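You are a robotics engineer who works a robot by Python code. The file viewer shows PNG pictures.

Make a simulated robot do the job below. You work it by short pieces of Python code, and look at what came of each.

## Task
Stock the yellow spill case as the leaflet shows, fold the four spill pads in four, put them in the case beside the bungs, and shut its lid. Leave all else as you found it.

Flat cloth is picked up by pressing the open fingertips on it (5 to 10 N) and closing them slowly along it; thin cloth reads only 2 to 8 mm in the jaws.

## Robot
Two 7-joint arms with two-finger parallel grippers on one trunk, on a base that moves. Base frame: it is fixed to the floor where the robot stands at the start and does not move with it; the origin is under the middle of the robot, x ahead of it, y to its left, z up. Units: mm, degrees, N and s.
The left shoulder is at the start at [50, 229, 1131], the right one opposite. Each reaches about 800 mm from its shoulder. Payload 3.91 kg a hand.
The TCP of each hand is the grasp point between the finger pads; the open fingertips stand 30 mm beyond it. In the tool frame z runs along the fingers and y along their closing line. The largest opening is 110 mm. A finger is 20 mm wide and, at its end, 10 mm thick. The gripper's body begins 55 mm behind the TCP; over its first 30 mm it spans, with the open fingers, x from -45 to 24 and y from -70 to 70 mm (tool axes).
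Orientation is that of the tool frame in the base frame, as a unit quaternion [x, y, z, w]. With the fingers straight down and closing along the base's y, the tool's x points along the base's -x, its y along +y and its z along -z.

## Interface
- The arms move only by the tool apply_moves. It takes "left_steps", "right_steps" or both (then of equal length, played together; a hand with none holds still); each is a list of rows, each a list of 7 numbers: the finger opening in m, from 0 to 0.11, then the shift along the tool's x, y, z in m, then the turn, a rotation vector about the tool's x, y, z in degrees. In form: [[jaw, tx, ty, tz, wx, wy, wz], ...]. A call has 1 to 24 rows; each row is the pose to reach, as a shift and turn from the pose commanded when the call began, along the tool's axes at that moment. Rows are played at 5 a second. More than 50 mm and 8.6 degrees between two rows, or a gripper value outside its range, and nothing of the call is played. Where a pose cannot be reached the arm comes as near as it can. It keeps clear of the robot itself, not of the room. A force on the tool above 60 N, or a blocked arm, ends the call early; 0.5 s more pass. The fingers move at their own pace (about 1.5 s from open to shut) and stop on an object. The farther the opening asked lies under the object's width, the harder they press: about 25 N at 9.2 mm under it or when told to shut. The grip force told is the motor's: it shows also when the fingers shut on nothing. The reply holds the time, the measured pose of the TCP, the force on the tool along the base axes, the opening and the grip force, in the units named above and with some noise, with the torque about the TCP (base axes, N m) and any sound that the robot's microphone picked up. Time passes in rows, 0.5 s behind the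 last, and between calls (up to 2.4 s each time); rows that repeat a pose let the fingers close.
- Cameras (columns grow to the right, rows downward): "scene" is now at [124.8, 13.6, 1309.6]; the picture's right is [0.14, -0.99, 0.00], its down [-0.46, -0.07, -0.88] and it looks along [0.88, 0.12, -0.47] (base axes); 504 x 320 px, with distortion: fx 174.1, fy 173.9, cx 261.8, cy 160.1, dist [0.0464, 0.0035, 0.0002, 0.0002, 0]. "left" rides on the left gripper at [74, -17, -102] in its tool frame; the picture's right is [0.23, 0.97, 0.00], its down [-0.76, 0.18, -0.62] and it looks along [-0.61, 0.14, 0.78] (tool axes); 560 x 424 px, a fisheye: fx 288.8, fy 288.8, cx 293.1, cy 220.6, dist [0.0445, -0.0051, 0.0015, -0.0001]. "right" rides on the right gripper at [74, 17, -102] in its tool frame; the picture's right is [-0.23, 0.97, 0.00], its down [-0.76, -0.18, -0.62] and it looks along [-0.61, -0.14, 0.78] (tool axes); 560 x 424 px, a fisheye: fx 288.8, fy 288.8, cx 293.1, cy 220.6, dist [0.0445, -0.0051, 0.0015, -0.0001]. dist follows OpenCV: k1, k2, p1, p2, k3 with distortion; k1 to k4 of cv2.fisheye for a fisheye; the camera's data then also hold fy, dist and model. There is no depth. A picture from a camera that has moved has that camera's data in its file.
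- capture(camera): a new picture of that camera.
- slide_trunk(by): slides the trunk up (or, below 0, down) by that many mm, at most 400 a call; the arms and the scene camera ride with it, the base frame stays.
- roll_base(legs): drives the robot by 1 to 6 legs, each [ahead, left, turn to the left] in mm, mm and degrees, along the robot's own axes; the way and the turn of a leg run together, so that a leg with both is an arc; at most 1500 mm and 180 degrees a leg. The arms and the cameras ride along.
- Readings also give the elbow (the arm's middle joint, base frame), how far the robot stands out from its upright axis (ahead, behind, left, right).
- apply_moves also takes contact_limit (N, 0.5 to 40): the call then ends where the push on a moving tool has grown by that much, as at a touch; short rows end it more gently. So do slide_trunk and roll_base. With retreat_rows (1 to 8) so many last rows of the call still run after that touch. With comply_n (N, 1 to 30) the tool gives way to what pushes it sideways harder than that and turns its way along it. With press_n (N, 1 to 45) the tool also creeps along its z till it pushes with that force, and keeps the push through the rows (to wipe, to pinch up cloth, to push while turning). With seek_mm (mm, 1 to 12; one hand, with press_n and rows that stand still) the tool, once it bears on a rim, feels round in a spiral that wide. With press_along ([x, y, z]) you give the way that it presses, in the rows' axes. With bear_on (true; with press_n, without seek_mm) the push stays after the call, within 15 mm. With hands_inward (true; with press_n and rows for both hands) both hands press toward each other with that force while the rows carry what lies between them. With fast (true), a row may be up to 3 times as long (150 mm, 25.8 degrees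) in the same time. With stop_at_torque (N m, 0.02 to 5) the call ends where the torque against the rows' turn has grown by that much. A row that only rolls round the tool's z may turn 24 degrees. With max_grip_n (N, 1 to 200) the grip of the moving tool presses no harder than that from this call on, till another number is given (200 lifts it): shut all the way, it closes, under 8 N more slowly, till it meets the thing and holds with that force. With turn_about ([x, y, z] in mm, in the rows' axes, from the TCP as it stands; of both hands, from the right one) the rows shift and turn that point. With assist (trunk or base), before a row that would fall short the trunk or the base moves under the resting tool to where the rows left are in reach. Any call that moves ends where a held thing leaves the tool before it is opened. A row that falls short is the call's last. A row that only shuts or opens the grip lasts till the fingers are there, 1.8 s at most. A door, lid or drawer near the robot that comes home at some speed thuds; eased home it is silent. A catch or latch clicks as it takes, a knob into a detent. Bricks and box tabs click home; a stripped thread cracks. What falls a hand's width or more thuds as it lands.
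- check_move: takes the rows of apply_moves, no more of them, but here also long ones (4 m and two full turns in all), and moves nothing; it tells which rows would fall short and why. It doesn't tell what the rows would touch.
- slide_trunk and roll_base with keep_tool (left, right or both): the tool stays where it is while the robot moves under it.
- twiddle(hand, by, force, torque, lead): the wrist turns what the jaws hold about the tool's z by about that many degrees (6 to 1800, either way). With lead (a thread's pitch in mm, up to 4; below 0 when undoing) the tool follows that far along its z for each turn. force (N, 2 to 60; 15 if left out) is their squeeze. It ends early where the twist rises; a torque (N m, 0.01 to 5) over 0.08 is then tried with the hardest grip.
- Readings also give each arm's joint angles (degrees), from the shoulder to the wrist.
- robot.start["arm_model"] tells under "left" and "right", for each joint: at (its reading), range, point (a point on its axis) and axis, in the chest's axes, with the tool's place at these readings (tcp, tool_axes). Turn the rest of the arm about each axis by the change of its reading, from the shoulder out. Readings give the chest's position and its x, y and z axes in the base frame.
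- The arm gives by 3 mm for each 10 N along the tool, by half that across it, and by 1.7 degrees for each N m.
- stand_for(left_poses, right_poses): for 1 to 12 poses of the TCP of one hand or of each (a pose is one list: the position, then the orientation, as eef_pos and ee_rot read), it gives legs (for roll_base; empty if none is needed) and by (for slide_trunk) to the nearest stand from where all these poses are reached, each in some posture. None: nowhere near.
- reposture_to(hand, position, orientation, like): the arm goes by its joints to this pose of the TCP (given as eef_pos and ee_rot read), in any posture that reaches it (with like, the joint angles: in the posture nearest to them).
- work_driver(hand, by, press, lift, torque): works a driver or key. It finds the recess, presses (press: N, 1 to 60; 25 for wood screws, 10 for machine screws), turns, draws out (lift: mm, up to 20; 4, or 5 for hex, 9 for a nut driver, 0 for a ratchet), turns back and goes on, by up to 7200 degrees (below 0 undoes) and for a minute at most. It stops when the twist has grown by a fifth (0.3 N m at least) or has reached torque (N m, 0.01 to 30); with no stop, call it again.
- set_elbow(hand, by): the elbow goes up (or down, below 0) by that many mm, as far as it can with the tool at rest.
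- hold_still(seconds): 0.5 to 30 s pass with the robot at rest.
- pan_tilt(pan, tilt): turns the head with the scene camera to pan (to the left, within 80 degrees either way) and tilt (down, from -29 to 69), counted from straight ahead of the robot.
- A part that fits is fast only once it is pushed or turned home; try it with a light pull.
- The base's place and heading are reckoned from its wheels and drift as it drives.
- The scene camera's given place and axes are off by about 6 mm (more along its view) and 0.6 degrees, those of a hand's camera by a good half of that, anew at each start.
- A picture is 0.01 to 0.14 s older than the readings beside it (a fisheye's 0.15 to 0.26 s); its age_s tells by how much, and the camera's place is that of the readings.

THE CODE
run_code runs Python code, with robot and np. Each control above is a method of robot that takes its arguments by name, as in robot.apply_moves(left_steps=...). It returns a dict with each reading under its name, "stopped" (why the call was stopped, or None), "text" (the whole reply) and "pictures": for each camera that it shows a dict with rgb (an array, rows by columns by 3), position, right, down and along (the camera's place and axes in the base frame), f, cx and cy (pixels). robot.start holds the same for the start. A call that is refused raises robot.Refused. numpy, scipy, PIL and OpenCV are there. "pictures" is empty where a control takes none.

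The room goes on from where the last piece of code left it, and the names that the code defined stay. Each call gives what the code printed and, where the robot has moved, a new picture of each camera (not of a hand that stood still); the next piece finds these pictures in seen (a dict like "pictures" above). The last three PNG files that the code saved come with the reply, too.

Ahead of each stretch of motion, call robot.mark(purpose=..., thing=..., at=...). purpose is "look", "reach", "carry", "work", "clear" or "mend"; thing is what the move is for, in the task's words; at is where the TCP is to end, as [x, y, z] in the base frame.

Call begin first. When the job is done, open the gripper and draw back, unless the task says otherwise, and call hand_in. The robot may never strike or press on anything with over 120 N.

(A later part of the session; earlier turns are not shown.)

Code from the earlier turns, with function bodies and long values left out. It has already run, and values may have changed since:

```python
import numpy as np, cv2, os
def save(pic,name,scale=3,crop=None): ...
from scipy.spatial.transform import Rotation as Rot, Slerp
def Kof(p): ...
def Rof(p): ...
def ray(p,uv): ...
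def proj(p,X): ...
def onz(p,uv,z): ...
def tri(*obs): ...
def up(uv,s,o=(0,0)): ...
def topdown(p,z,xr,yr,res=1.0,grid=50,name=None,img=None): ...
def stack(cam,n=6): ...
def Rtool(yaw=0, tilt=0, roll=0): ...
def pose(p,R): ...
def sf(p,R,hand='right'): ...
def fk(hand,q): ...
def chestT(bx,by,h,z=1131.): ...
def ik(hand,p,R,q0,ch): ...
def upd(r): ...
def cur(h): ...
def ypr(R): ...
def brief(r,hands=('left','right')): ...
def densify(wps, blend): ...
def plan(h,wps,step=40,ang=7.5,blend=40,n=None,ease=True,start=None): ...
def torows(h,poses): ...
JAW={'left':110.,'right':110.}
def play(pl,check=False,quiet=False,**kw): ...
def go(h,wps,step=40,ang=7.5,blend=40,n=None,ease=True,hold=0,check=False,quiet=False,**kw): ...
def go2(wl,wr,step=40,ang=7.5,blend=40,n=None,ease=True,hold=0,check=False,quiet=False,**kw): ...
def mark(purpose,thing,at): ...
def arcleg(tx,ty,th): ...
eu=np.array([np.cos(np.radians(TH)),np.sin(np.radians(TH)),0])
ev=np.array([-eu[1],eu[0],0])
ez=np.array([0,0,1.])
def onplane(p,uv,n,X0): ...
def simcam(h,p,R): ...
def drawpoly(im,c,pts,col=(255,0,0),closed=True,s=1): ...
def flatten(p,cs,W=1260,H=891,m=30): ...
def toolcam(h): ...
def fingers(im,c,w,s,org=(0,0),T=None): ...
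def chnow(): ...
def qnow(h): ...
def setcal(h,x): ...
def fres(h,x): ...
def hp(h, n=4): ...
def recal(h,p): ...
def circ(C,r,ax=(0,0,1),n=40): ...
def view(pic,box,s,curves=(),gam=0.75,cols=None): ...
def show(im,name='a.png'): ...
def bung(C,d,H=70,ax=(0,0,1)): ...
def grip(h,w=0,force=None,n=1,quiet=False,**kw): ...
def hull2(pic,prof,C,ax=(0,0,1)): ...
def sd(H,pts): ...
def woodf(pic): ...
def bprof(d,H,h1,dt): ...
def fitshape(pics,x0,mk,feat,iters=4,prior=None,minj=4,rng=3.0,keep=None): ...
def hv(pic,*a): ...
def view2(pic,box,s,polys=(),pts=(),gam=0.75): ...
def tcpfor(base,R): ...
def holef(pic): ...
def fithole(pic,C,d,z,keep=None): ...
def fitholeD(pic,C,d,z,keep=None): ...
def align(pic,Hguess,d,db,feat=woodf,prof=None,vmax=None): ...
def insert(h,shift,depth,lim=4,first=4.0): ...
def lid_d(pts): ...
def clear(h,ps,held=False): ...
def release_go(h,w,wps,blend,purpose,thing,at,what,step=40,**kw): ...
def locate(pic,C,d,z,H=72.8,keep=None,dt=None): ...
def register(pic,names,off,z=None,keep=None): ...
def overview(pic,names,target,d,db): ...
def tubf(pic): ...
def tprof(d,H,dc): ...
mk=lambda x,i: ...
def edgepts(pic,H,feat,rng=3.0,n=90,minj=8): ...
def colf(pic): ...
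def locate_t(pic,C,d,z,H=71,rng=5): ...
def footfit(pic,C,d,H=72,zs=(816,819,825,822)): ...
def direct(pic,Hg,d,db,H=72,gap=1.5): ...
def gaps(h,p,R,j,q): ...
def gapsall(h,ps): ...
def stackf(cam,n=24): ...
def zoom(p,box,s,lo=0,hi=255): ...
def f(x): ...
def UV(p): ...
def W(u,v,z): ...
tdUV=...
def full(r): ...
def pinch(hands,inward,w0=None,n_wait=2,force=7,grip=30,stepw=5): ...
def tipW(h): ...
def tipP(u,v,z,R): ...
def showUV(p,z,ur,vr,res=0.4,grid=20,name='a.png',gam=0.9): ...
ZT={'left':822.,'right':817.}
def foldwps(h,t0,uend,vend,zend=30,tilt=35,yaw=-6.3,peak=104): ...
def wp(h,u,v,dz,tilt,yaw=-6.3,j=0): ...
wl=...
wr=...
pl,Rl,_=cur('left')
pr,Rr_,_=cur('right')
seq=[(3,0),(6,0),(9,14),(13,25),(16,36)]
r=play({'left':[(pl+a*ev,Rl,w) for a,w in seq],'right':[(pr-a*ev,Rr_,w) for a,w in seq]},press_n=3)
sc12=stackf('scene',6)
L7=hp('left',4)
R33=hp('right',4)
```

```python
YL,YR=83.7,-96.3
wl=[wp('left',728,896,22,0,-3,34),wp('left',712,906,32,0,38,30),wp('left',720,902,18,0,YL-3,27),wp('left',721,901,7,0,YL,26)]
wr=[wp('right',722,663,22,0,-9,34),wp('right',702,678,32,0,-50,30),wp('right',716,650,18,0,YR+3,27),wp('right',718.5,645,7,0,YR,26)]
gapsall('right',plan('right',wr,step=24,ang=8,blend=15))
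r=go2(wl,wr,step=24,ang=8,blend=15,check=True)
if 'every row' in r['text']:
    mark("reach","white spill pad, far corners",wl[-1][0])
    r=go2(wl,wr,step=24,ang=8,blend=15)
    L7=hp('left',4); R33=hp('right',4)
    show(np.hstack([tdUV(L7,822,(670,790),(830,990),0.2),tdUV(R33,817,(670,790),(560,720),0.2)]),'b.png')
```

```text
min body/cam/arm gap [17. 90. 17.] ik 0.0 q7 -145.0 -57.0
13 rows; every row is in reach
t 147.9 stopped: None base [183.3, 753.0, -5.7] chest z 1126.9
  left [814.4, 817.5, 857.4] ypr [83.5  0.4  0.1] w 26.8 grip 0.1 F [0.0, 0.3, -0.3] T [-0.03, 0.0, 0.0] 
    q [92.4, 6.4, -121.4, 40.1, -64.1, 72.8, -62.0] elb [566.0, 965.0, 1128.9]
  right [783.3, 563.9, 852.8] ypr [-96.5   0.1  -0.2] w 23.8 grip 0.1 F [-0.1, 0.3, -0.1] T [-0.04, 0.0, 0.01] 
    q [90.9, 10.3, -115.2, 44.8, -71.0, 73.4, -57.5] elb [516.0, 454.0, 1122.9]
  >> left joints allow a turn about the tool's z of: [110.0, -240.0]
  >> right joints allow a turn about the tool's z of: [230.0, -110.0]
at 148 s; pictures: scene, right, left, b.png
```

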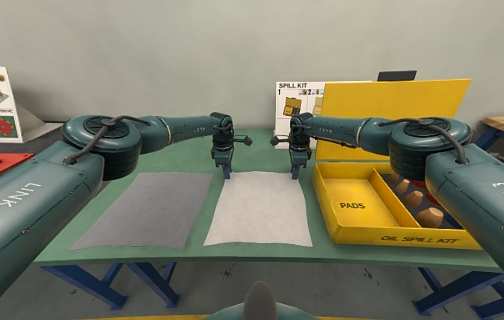

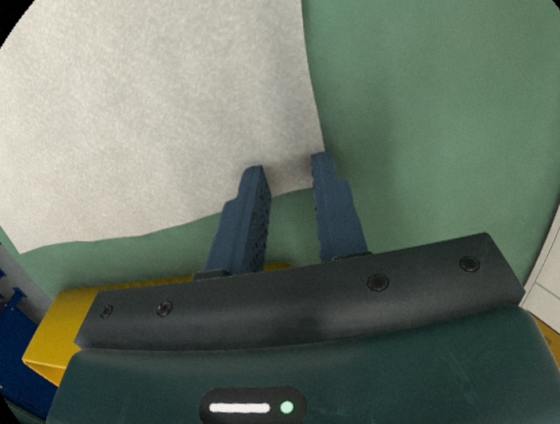

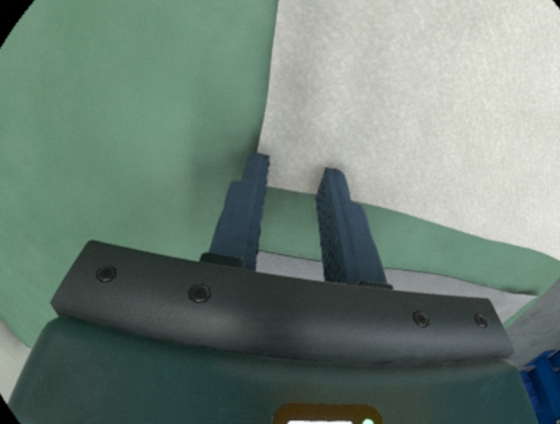

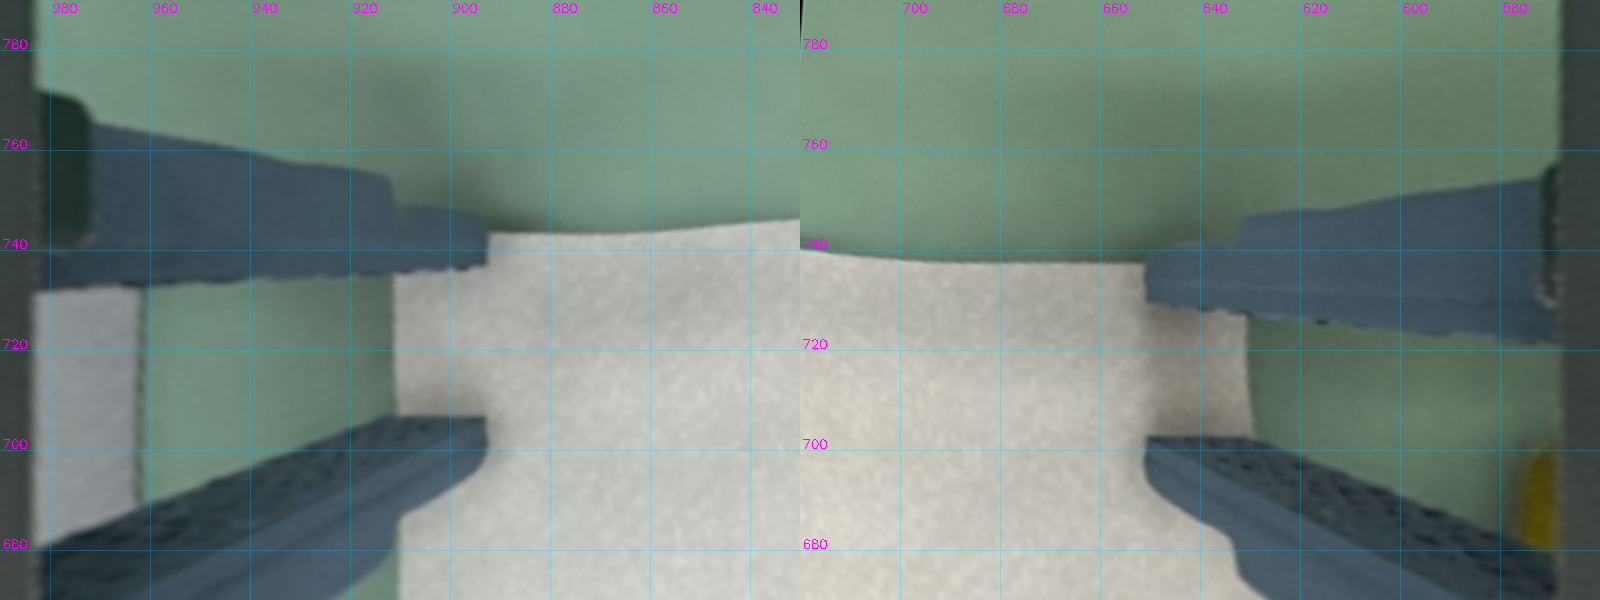

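```python
def pinch(hands,inward,ws,n_wait=4,force=6,pre=None,frac=0.9):
    pl={}
    for h in hands:
        p,R,w0=cur(h); d=np.array(inward[h],float); j0=JAW[h]
        if pre is not None: p=p+np.array(pre[h],float)
        pl[h]=[(p,R,j0)]*n_wait+[(p+d*frac*(w0-max(w,3))/2,R,w) for w in ws]; pl[h]+=[pl[h][-1]]
    return play(pl,press_n=force)
mark("work","white spill pad: pinch the far edge",W(710,899,852))
r=pinch(('left','right'),{'left':-eu,'right':-eu},[19,14,8,0],pre={'left':-2*ev-3*ez,'right':-3*ez})
L8=hp('left',4); R34=hp('right',4)
show(np.hstack([view(L8,(170,20,430,260),3,gam=1),view(R34,(160,20,420,260),3,gam=1)]))
```

```text
t 150.0 stopped: None base [183.3, 753.0, -5.7] chest z 1127.0
  left [803.7, 816.4, 852.3] ypr [83.5  0.1 -0.2] w 2.2 grip 8.9 F [1.2, -1.1, 6.7] T [-0.01, -0.04, 0.01] 
    q [93.2, 8.4, -121.8, 45.8, -65.0, 70.5, -58.8] elb [566.1, 976.0, 1134.0]
  right [775.1, 565.2, 846.8] ypr [-96.5  -0.1   0.2] w 0.0 grip 5.2 F [1.3, 1.3, 6.0] T [-0.02, -0.02, 0.0] 
    q [91.1, 12.1, -115.6, 49.2, -72.0, 71.5, -55.0] elb [513.9, 444.1, 1124.0]
  >> left joints allow a turn about the tool's z of: [110.0, -230.0]
  >> right joints allow a turn about the tool's z of: [230.0, -110.0]
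at 150 s; pictures: scene, right, left, a.png
```

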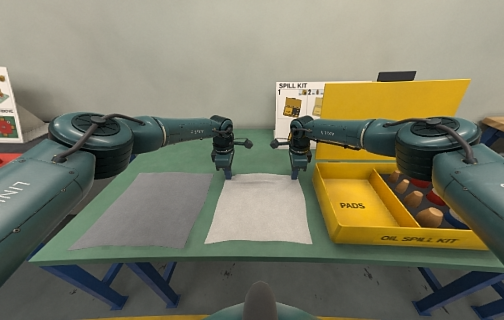

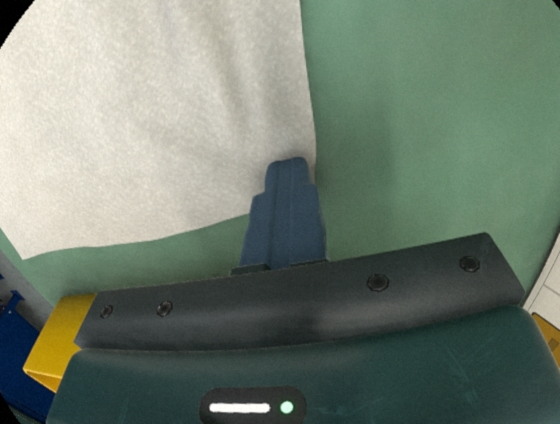

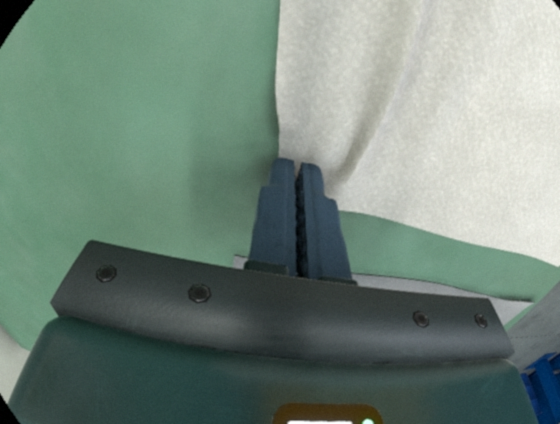

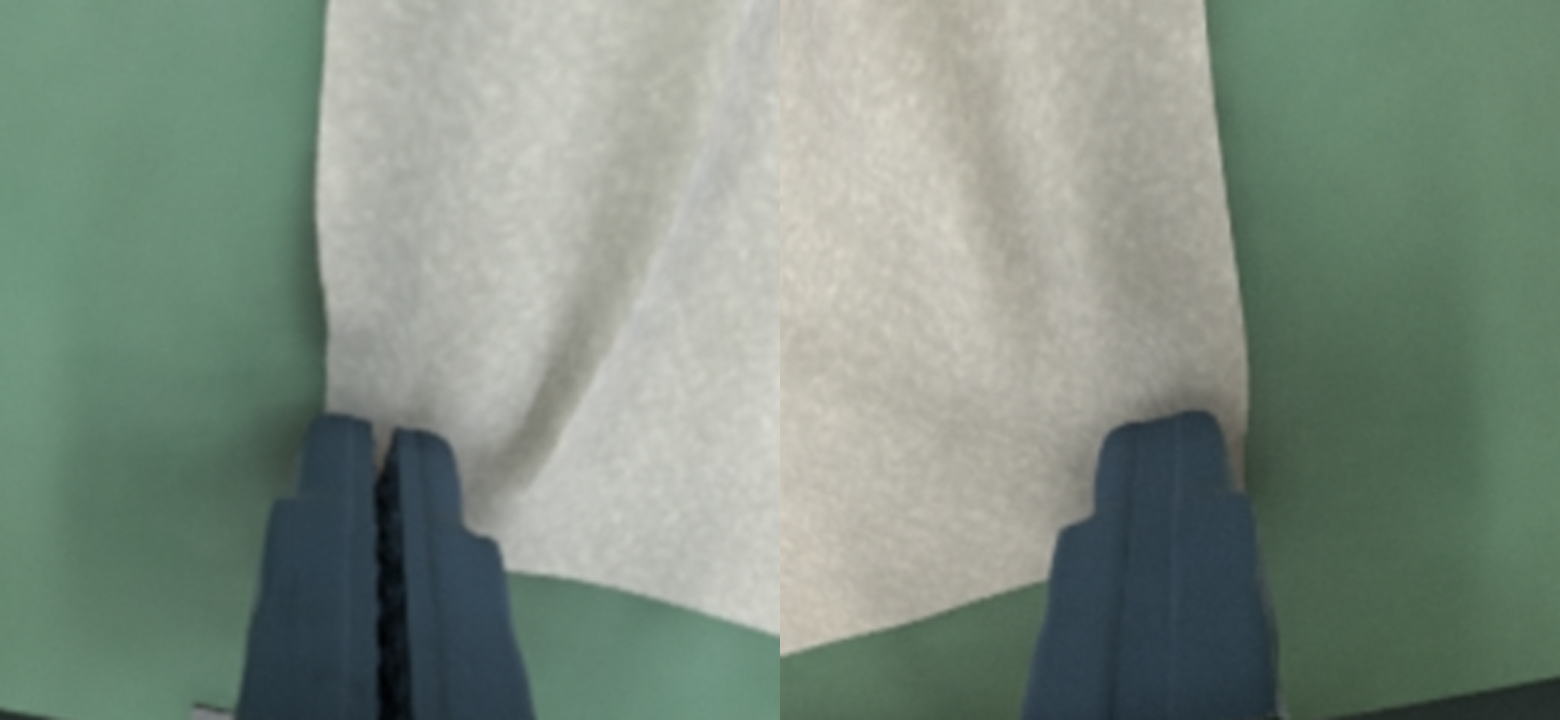

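```python
t=tipW('right'); print(t)
mark("mend","white spill pad: right pinch",W(705,645,855))
r=go('right',[wp('right',t[0],t[1],8,0,YR,4),wp('right',t[0]-4,t[1],9,0,YR,40)],n=3,ease=False,hold=1)
R34=hp('right',4); sc12=stackf('scene',6); showUV(sc12,820,(400,780),(560,980),0.35)
show(tdUV(R34,817,(640,790),(580,760),0.2),'b.png'); print(tipW('right'))
```

```text
[709.7 645.7 816.8]
t 150.9 stopped: None base [183.3, 753.0, -5.7] chest z 1127.0
  right [770.2, 565.3, 853.0] ypr [-96.3  -0.1  -0.1] w 40.5 grip 0.0 F [-0.2, 0.1, -0.4] T [-0.01, -0.02, 0.0] 
    q [92.1, 13.1, -115.6, 51.6, -72.0, 72.0, -53.9] elb [512.0, 438.9, 1129.9]
  >> right joints allow a turn about the tool's z of: [230.0, -120.0]
[704.6 645.2 823. ]
at 151 s; pictures: scene, right, a.png, b.png
```

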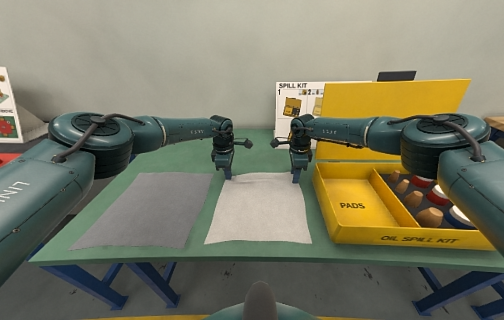

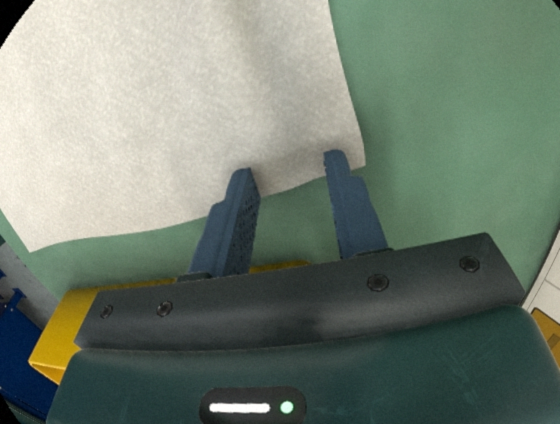

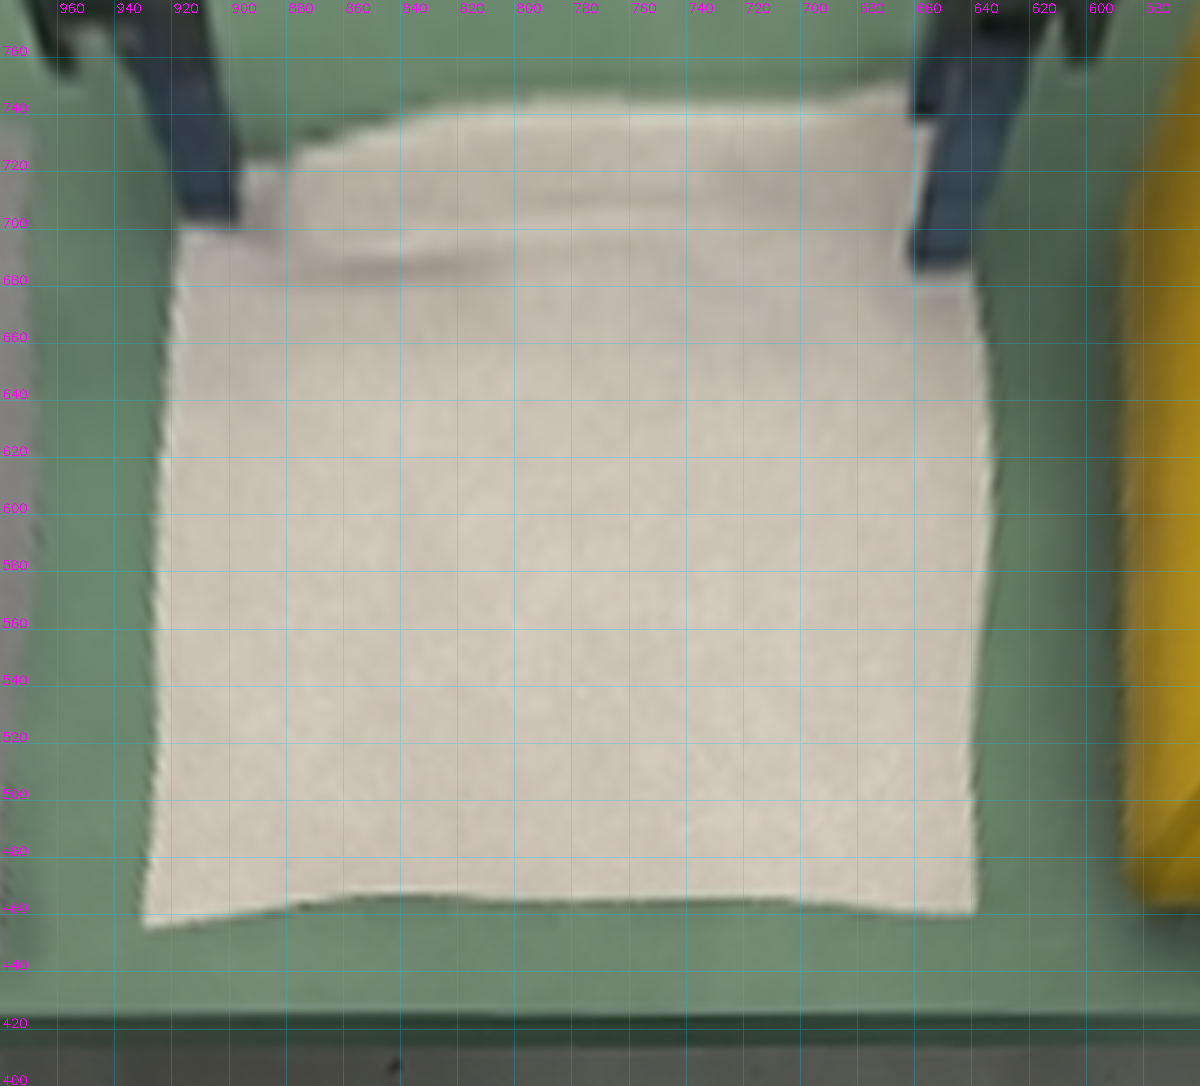

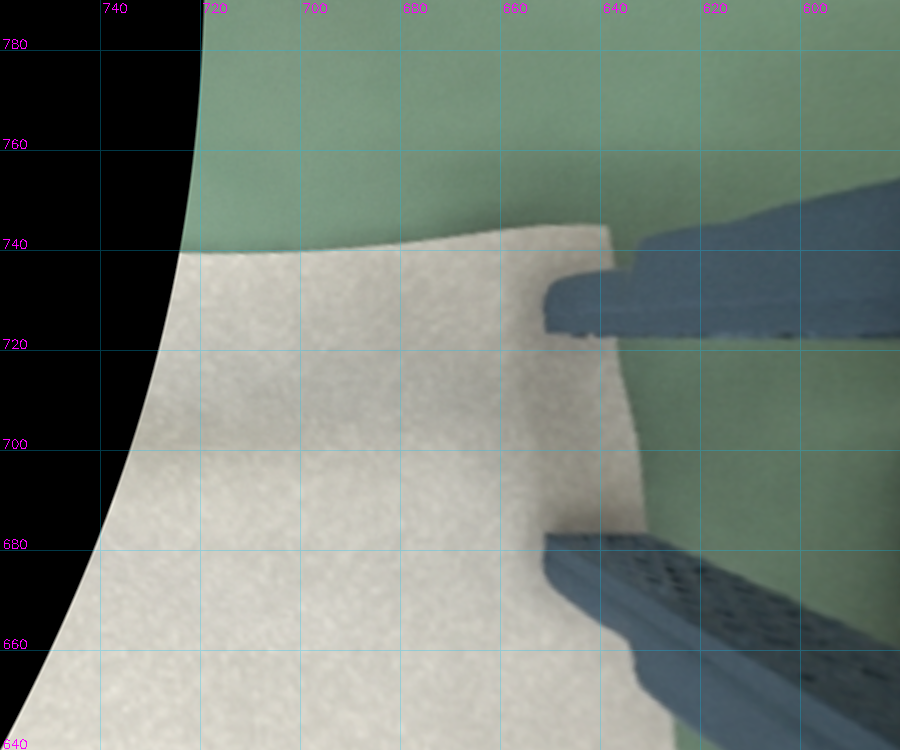

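```python
mark("work","white spill pad: pinch the far edge",W(700,648,847))
r=go('right',[wp('right',715,648.5,4,0,YR,40)],n=2,ease=False,quiet=True)
r=pinch(('right',),{'right':-eu},[36,32,28,24,20,16,12,8,0],n_wait=5,force=7,pre={'right':-2*ez},frac=0.6)
R34=hp('right',4); show(view(R34,(160,20,420,260),3.5,gam=1))
```

```text
t 155.0 stopped: None base [183.3, 753.0, -5.7] chest z 1127.0
  right [771.3, 568.7, 846.7] ypr [-96.3   0.   -0.2] w 5.7 grip 15.1 F [1.6, 0.0, 7.2] T [-0.05, -0.01, 0.01] 
    q [91.1, 12.2, -115.4, 50.2, -72.4, 71.8, -54.2] elb [514.1, 444.0, 1125.0]
  >> right joints allow a turn about the tool's z of: [230.0, -120.0]
at 155 s; pictures: scene, right, a.png
```

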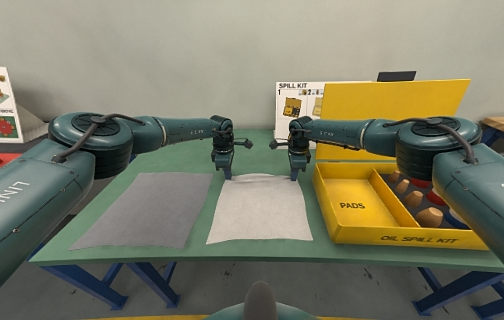

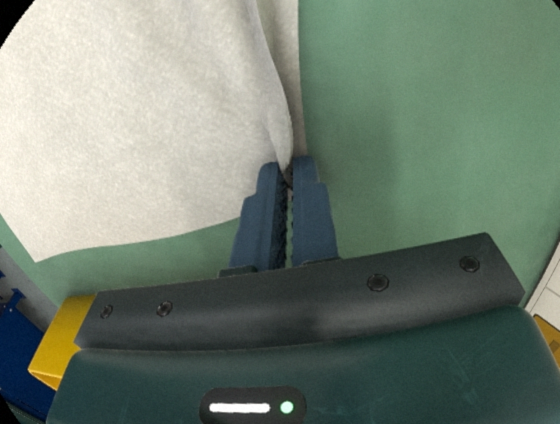

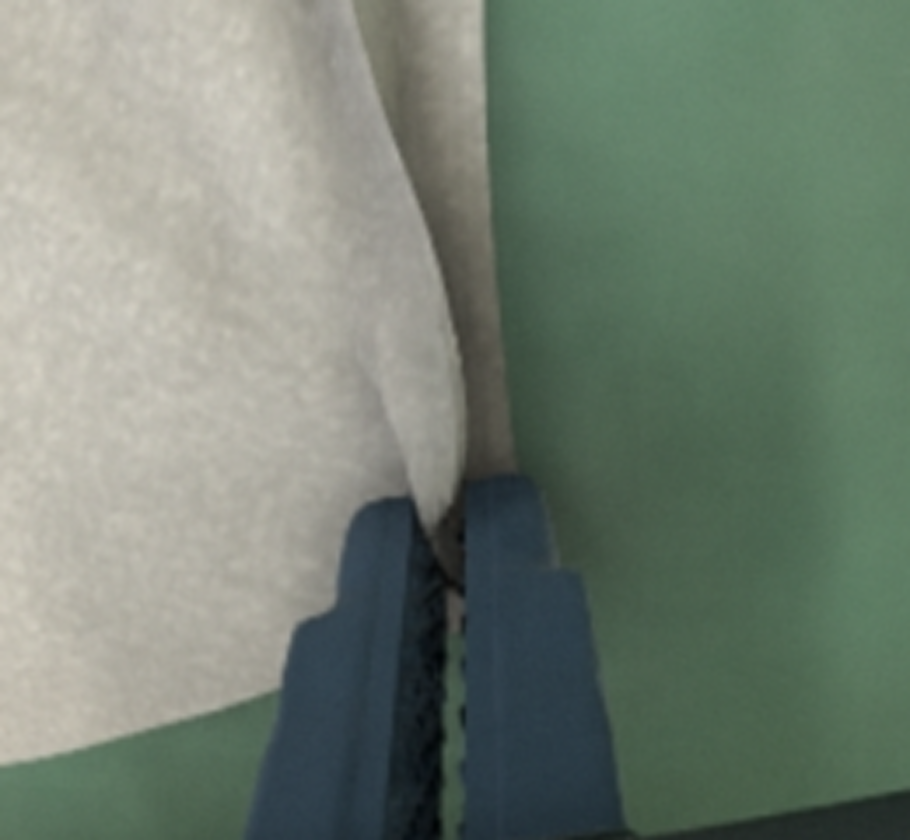

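```python
def Rlean(yaw,lean,ax=None): return Rot.from_rotvec(-np.radians(lean)*(ev if ax is None else ax))*Rtool(yaw,0)
def wq(h,u,v,dz,lean,yaw,j=0,ax=None):
    R=Rlean(yaw,lean,ax); return (tipP(u,v,ZT[h]+dz,R),R,j)
def fold1(h,yaw,uend,vend,zend=16,lean=40,peak=98):
    t0=tipW(h); L_=t0[0]-uend
    return [wq(h,t0[0]-L_*f,t0[1]+(vend-t0[1])*f,zend if dz is None else peak*dz,lean*tl,yaw) for f,dz,tl in ((0.07,0.42,0.05),(0.3,0.9,0.3),(0.55,1.0,0.55),(0.82,0.7,0.82),(1.0,None,1.0))]
sc12=stackf('scene',6); showUV(sc12,820,(400,780),(560,980),0.35); print(tipW('left'),tipW('right'))
wl=fold1('left',YL,484,907); wr=fold1('right',YR,503,648)
r=go2(wl,wr,step=22,blend=25,check=True)
if 'every row' in r['text']:
    mark("work","white spill pad: first fold",wl[-1][0])
    r=go2(wl,wr,step=22,blend=25)
    sc13=stackf('scene',6); showUV(sc13,820,(400,680),(560,980),0.35,name='b.png')
    L8=hp('left',4); R34=hp('right',4)
    show(np.hstack([view(L8,(170,20,430,260),3,gam=1),view(R34,(160,20,420,260),3,gam=1)]),'c.png')
```

```text
[710.5 898.9 822.3] [705.3 648.7 816.7]
16 rows; every row is in reach
t 158.8 stopped: None base [183.3, 753.0, -5.7] chest z 1127.2
  left [559.4, 852.0, 859.2] ypr [ 83.4  -0.3 -39.4] w 2.0 grip 8.2 F [-0.4, -0.9, 0.0] T [-0.07, -0.03, -0.07] 
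    q [100.3, 32.5, -132.4, 140.1, -152.0, 78.4, 33.7] elb [537.0, 1104.9, 1161.9]
  right [549.0, 592.3, 852.6] ypr [-96.1   0.1  39.8] w 2.6 grip 25.0 F [-0.3, 1.8, 0.1] T [0.02, 0.05, 0.04] 
    q [100.5, 28.6, -132.7, 136.2, -150.2, 77.9, 36.1] elb [475.0, 360.1, 1164.9]
  >> left joints allow a turn about the tool's z of: [220.0, -170.0]
  >> right joints allow a turn about the tool's z of: [170.0, -220.0]
at 159 s; pictures: scene, right, left, a.png, b.png, c.png
```

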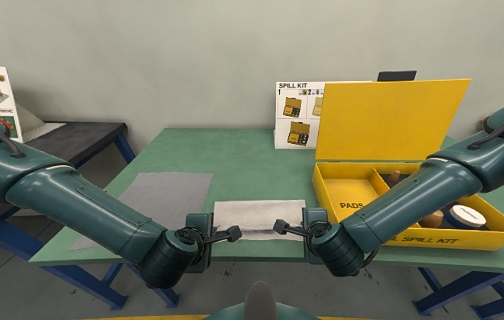

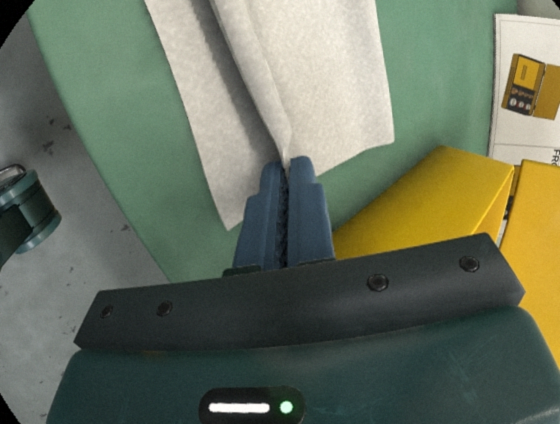

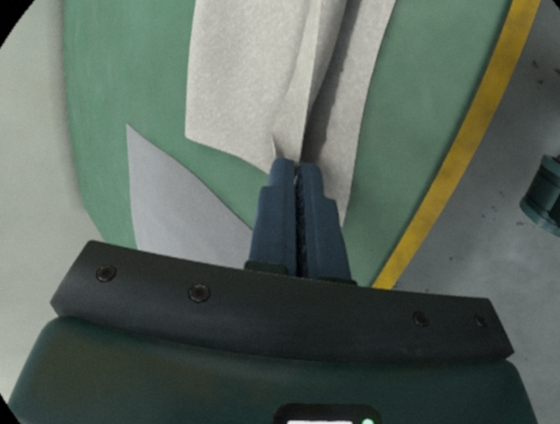

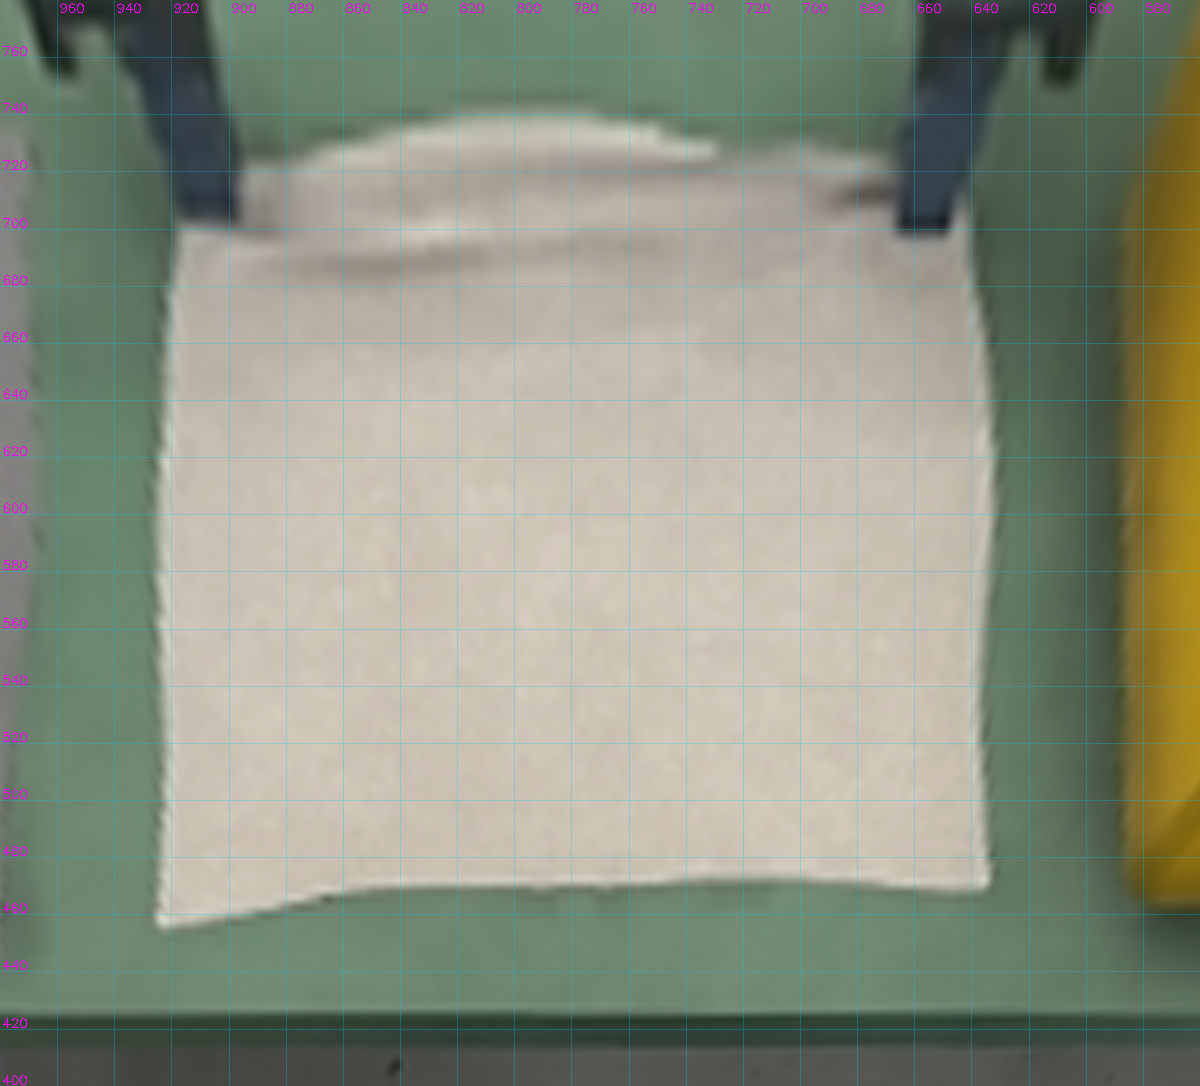

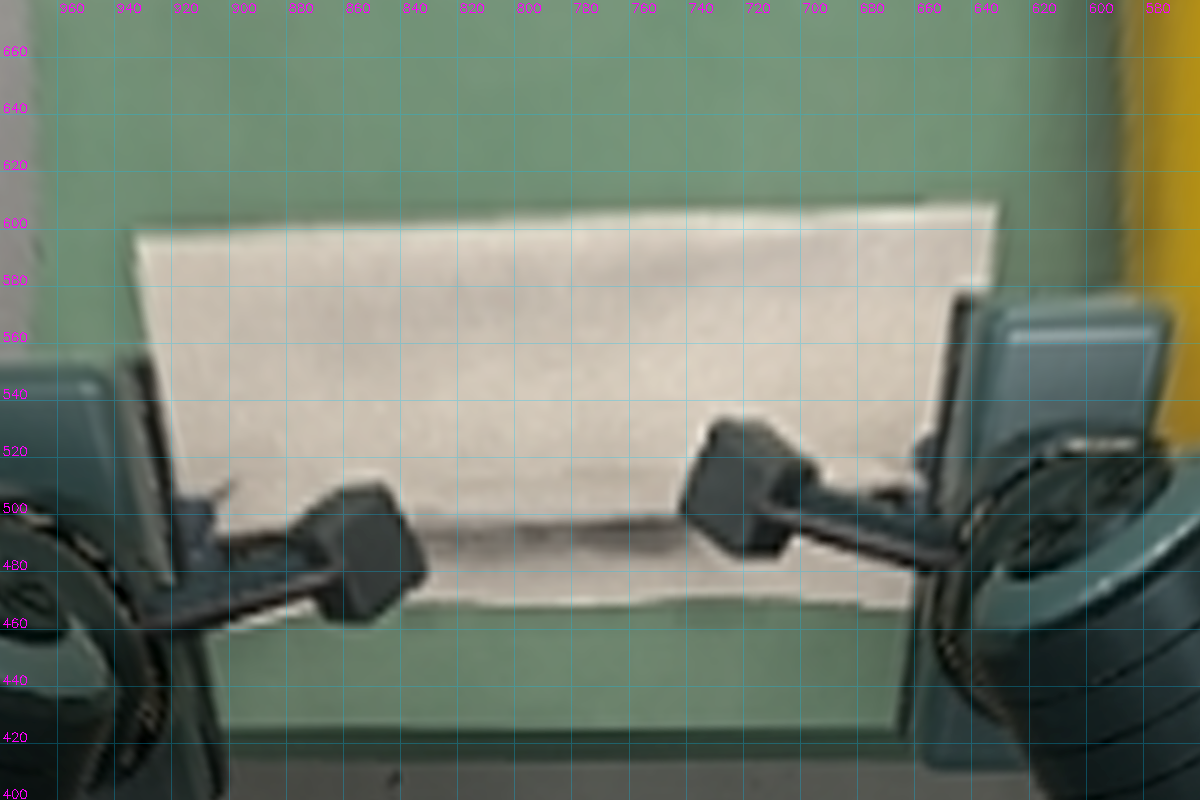

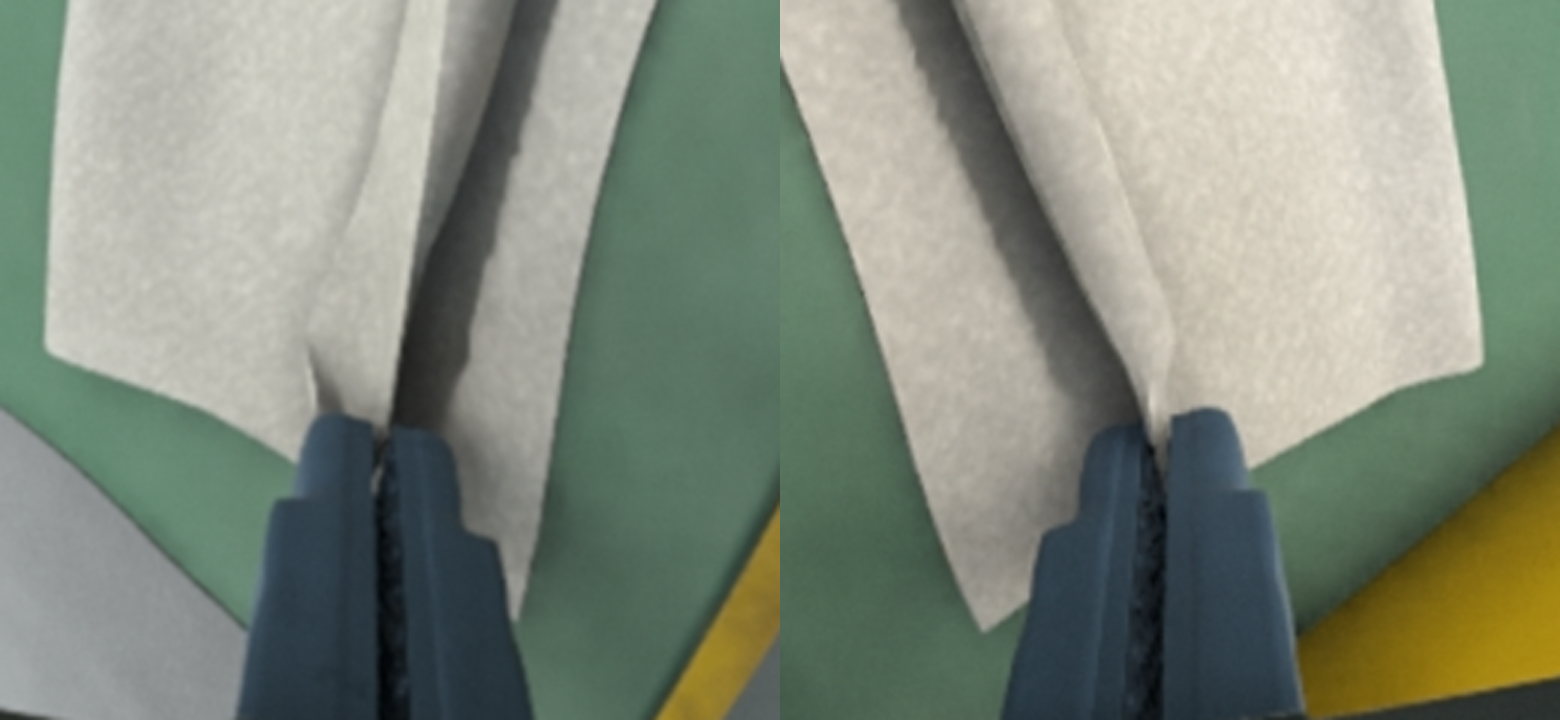

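```python
tl_,tr_=tipW('left'),tipW('right'); print(tl_,tr_)
def rel1(h,yaw):
    t=tipW(h); dz=t[2]-ZT[h]
    return [wq(h,t[0]-2,t[1],dz+3,40,yaw,16),wq(h,t[0]-6,t[1],dz+9,40,yaw,30),wq(h,t[0]-16,t[1],dz+22,38,yaw,34),wq(h,t[0]-24,t[1],dz+42,33,yaw,36),wq(h,t[0]-24,t[1],dz+62,27,yaw,38)]
pl={'left':rel1('left',YL),'right':rel1('right',YR)}
r=play(pl,check=True)
if 'every row' in r['text']:
    mark("clear","white spill pad",pl['left'][-1][0])
    r=play(pl)
    sc13=stackf('scene',6); showUV(sc13,820,(400,680),(560,980),0.35,name='b.png')
    L8=hp('left',4); R34=hp('right',4)
    show(np.hstack([tdUV(L8,824,(420,640),(770,960),0.25),tdUV(R34,819,(420,640),(590,780),0.25)]),'c.png')
```

```text
[483.1 907.2 836. ] [501.  648.1 829.6]
5 rows; left hand would fall short: row 4 (row 4: joint 4 at its end (1 is at the shoulder); short by 23.0 mm and 5.0 degrees; another posture of the arm reaches the last pose; with assist the robot looks for a place from which the rows are in reach)
at 159 s; pictures: scene
```

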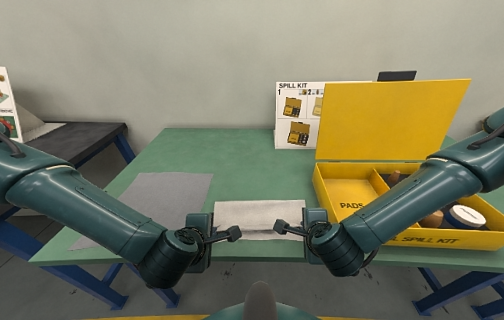

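```python
def rel1(h,yaw,lean=40):
    t=tipW(h); dz=t[2]-ZT[h]
    return [wq(h,t[0]-1,t[1],dz+3,lean-1,yaw,16),wq(h,t[0]-4,t[1],dz+8,lean-3,yaw,30),wq(h,t[0]-13,t[1],dz+20,lean-9,yaw,34),wq(h,t[0]-20,t[1],dz+40,lean-16,yaw,36),wq(h,t[0]-20,t[1],dz+62,lean-23,yaw,38)]
pl={'left':rel1('left',YL),'right':rel1('right',YR)}
r=play(pl,check=True)
if 'every row' in r['text']:
    mark("clear","white spill pad",pl['left'][-1][0])
    r=play(pl)
    sc13=stackf('scene',6); showUV(sc13,820,(400,680),(560,980),0.35,name='b.png')
    L8=hp('left',4); R34=hp('right',4)
    show(np.hstack([tdUV(L8,824,(420,640),(770,960),0.25),tdUV(R34,819,(420,640),(590,780),0.25)]),'c.png')
```

```text
5 rows; every row is in reach
t 160.3 stopped: None base [183.3, 753.0, -5.7] chest z 1126.9
  left [549.6, 852.7, 927.1] ypr [ 84.    0.1 -17.1] w 38.5 grip 0.1 F [-0.2, 0.2, -0.4] T [0.0, -0.03, -0.01] 
    q [116.9, 38.1, -121.9, 135.8, -103.6, 66.6, 7.8] elb [503.2, 1132.0, 1232.9]
  right [539.8, 592.1, 920.2] ypr [-96.5  -0.3  16.9] w 38.5 grip 0.0 F [-0.1, 0.3, -0.2] T [-0.03, 0.01, 0.01] 
    q [117.4, 35.1, -124.1, 132.2, -103.2, 63.7, 8.8] elb [435.1, 334.0, 1237.8]
  >> left joints allow a turn about the tool's z of: [180.0, -170.0]
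  >> right joints allow a turn about the tool's z of: [170.0, -180.0]
at 160 s; pictures: scene, right, left, b.png, c.png
```

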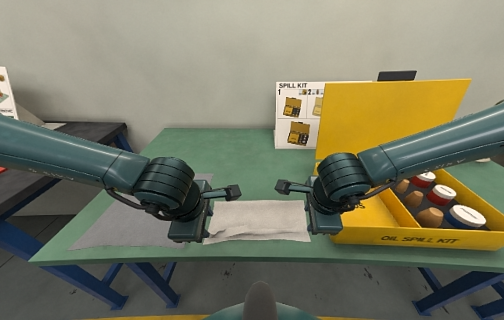

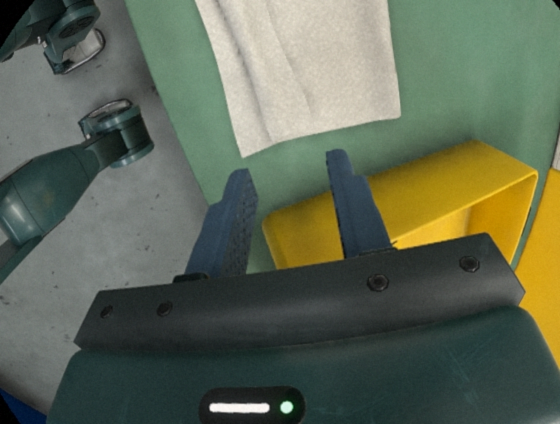

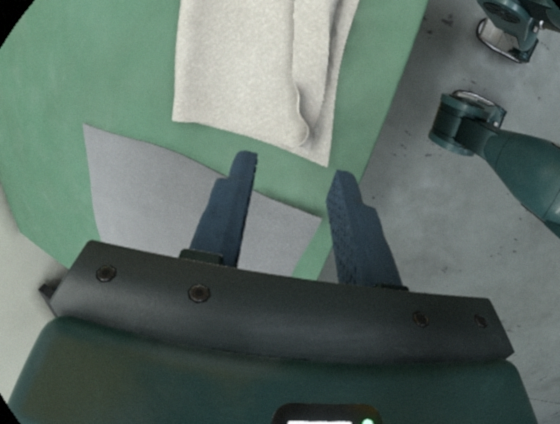

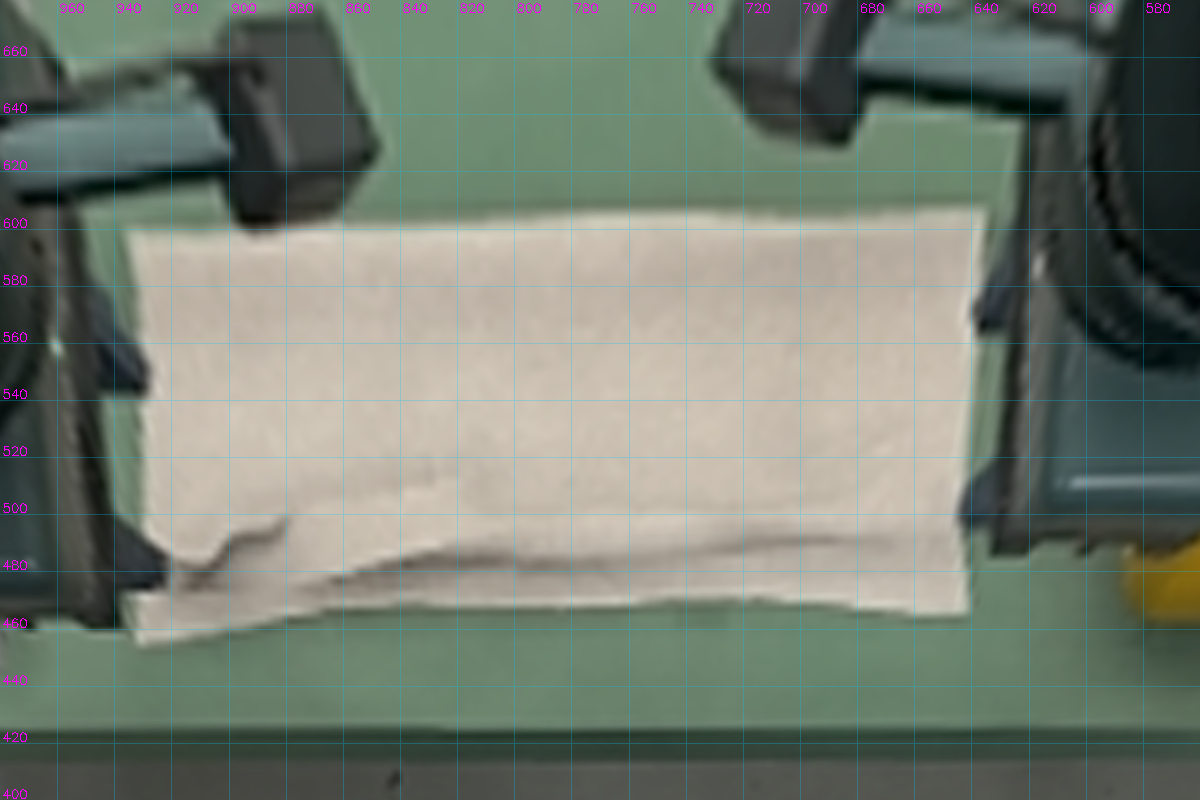

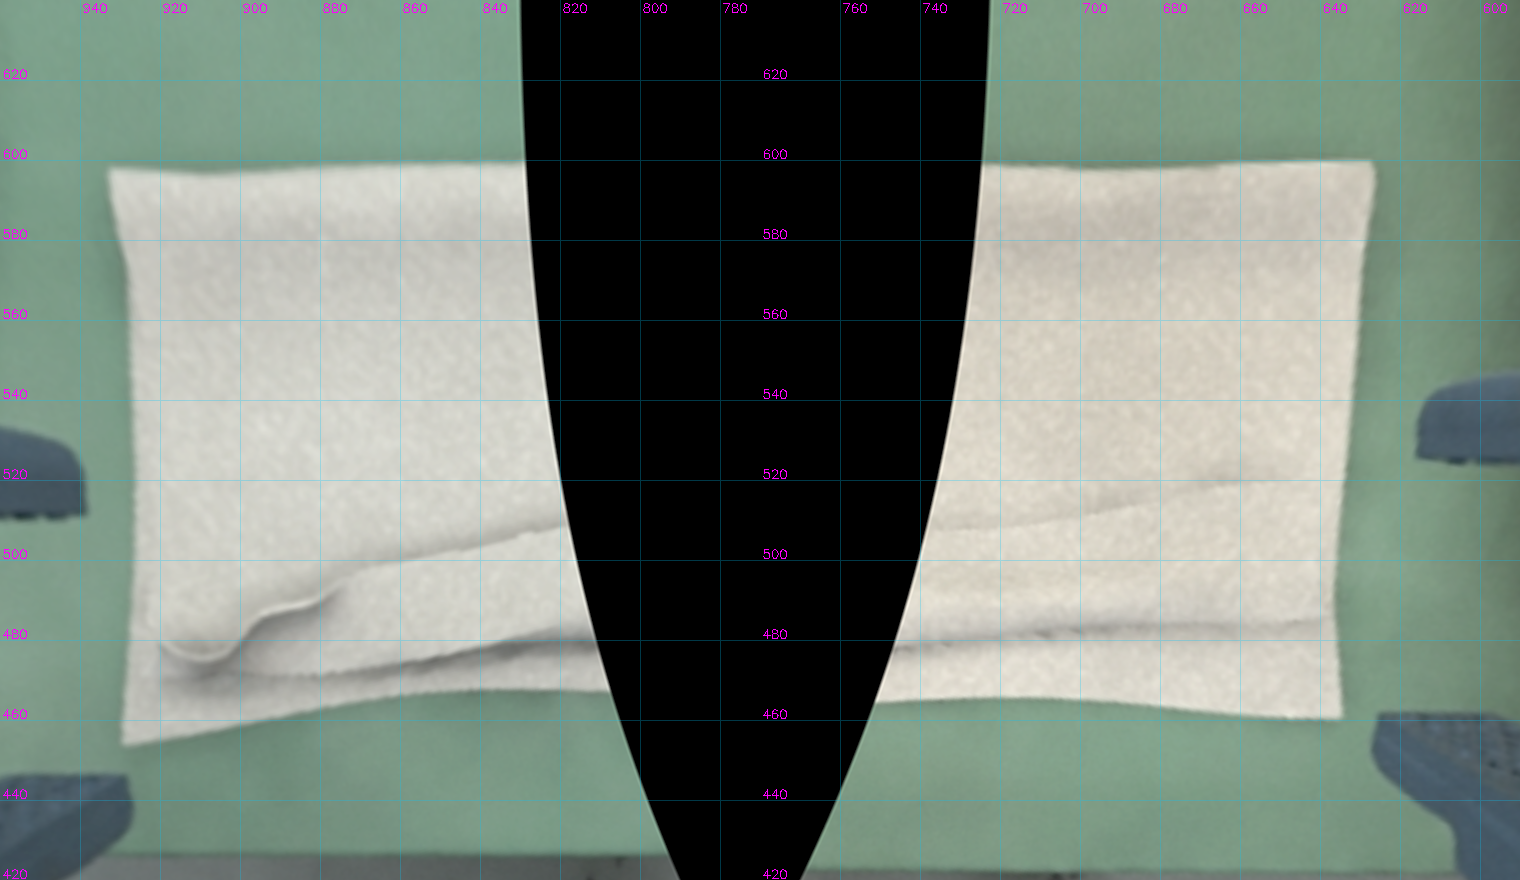

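```python
wl=[wq('left',560,913,50,5,YL,36),wq('left',581,914,12,0,YL,36)]
wr=[wq('right',562,646,50,5,YR,36),wq('right',583,645,12,0,YR,36)]
mark("mend","white spill pad: take it by the crease",wl[-1][0])
r=go2(wl,wr,step=30,blend=25)
L9=hp('left',4); R35=hp('right',4)
show(np.hstack([tdUV(L9,826,(520,640),(820,980),0.2),tdUV(R35,821,(520,640),(580,740),0.2)]),'b.png')
```

```text
t 162.0 stopped: None base [183.3, 753.1, -5.7] chest z 1127.2
  left [676.0, 845.5, 863.3] ypr [83.7  0.1 -0.1] w 35.4 grip 0.1 F [-0.2, 0.3, -0.2] T [-0.02, -0.02, 0.01] 
    q [102.0, 29.0, -120.3, 93.7, -80.3, 65.4, -31.3] elb [543.1, 1084.9, 1175.1]
  right [649.0, 578.9, 858.5] ypr [-96.2   0.2   0.2] w 35.6 grip 0.1 F [-0.1, 0.2, -0.5] T [-0.03, 0.0, 0.01] 
    q [102.0, 27.6, -121.1, 93.6, -80.2, 64.2, -28.3] elb [477.8, 367.2, 1176.0]
  >> left joints allow a turn about the tool's z of: [140.0, -210.0]
  >> right joints allow a turn about the tool's z of: [210.0, -140.0]
at 162 s; pictures: scene, right, left, b.png
```

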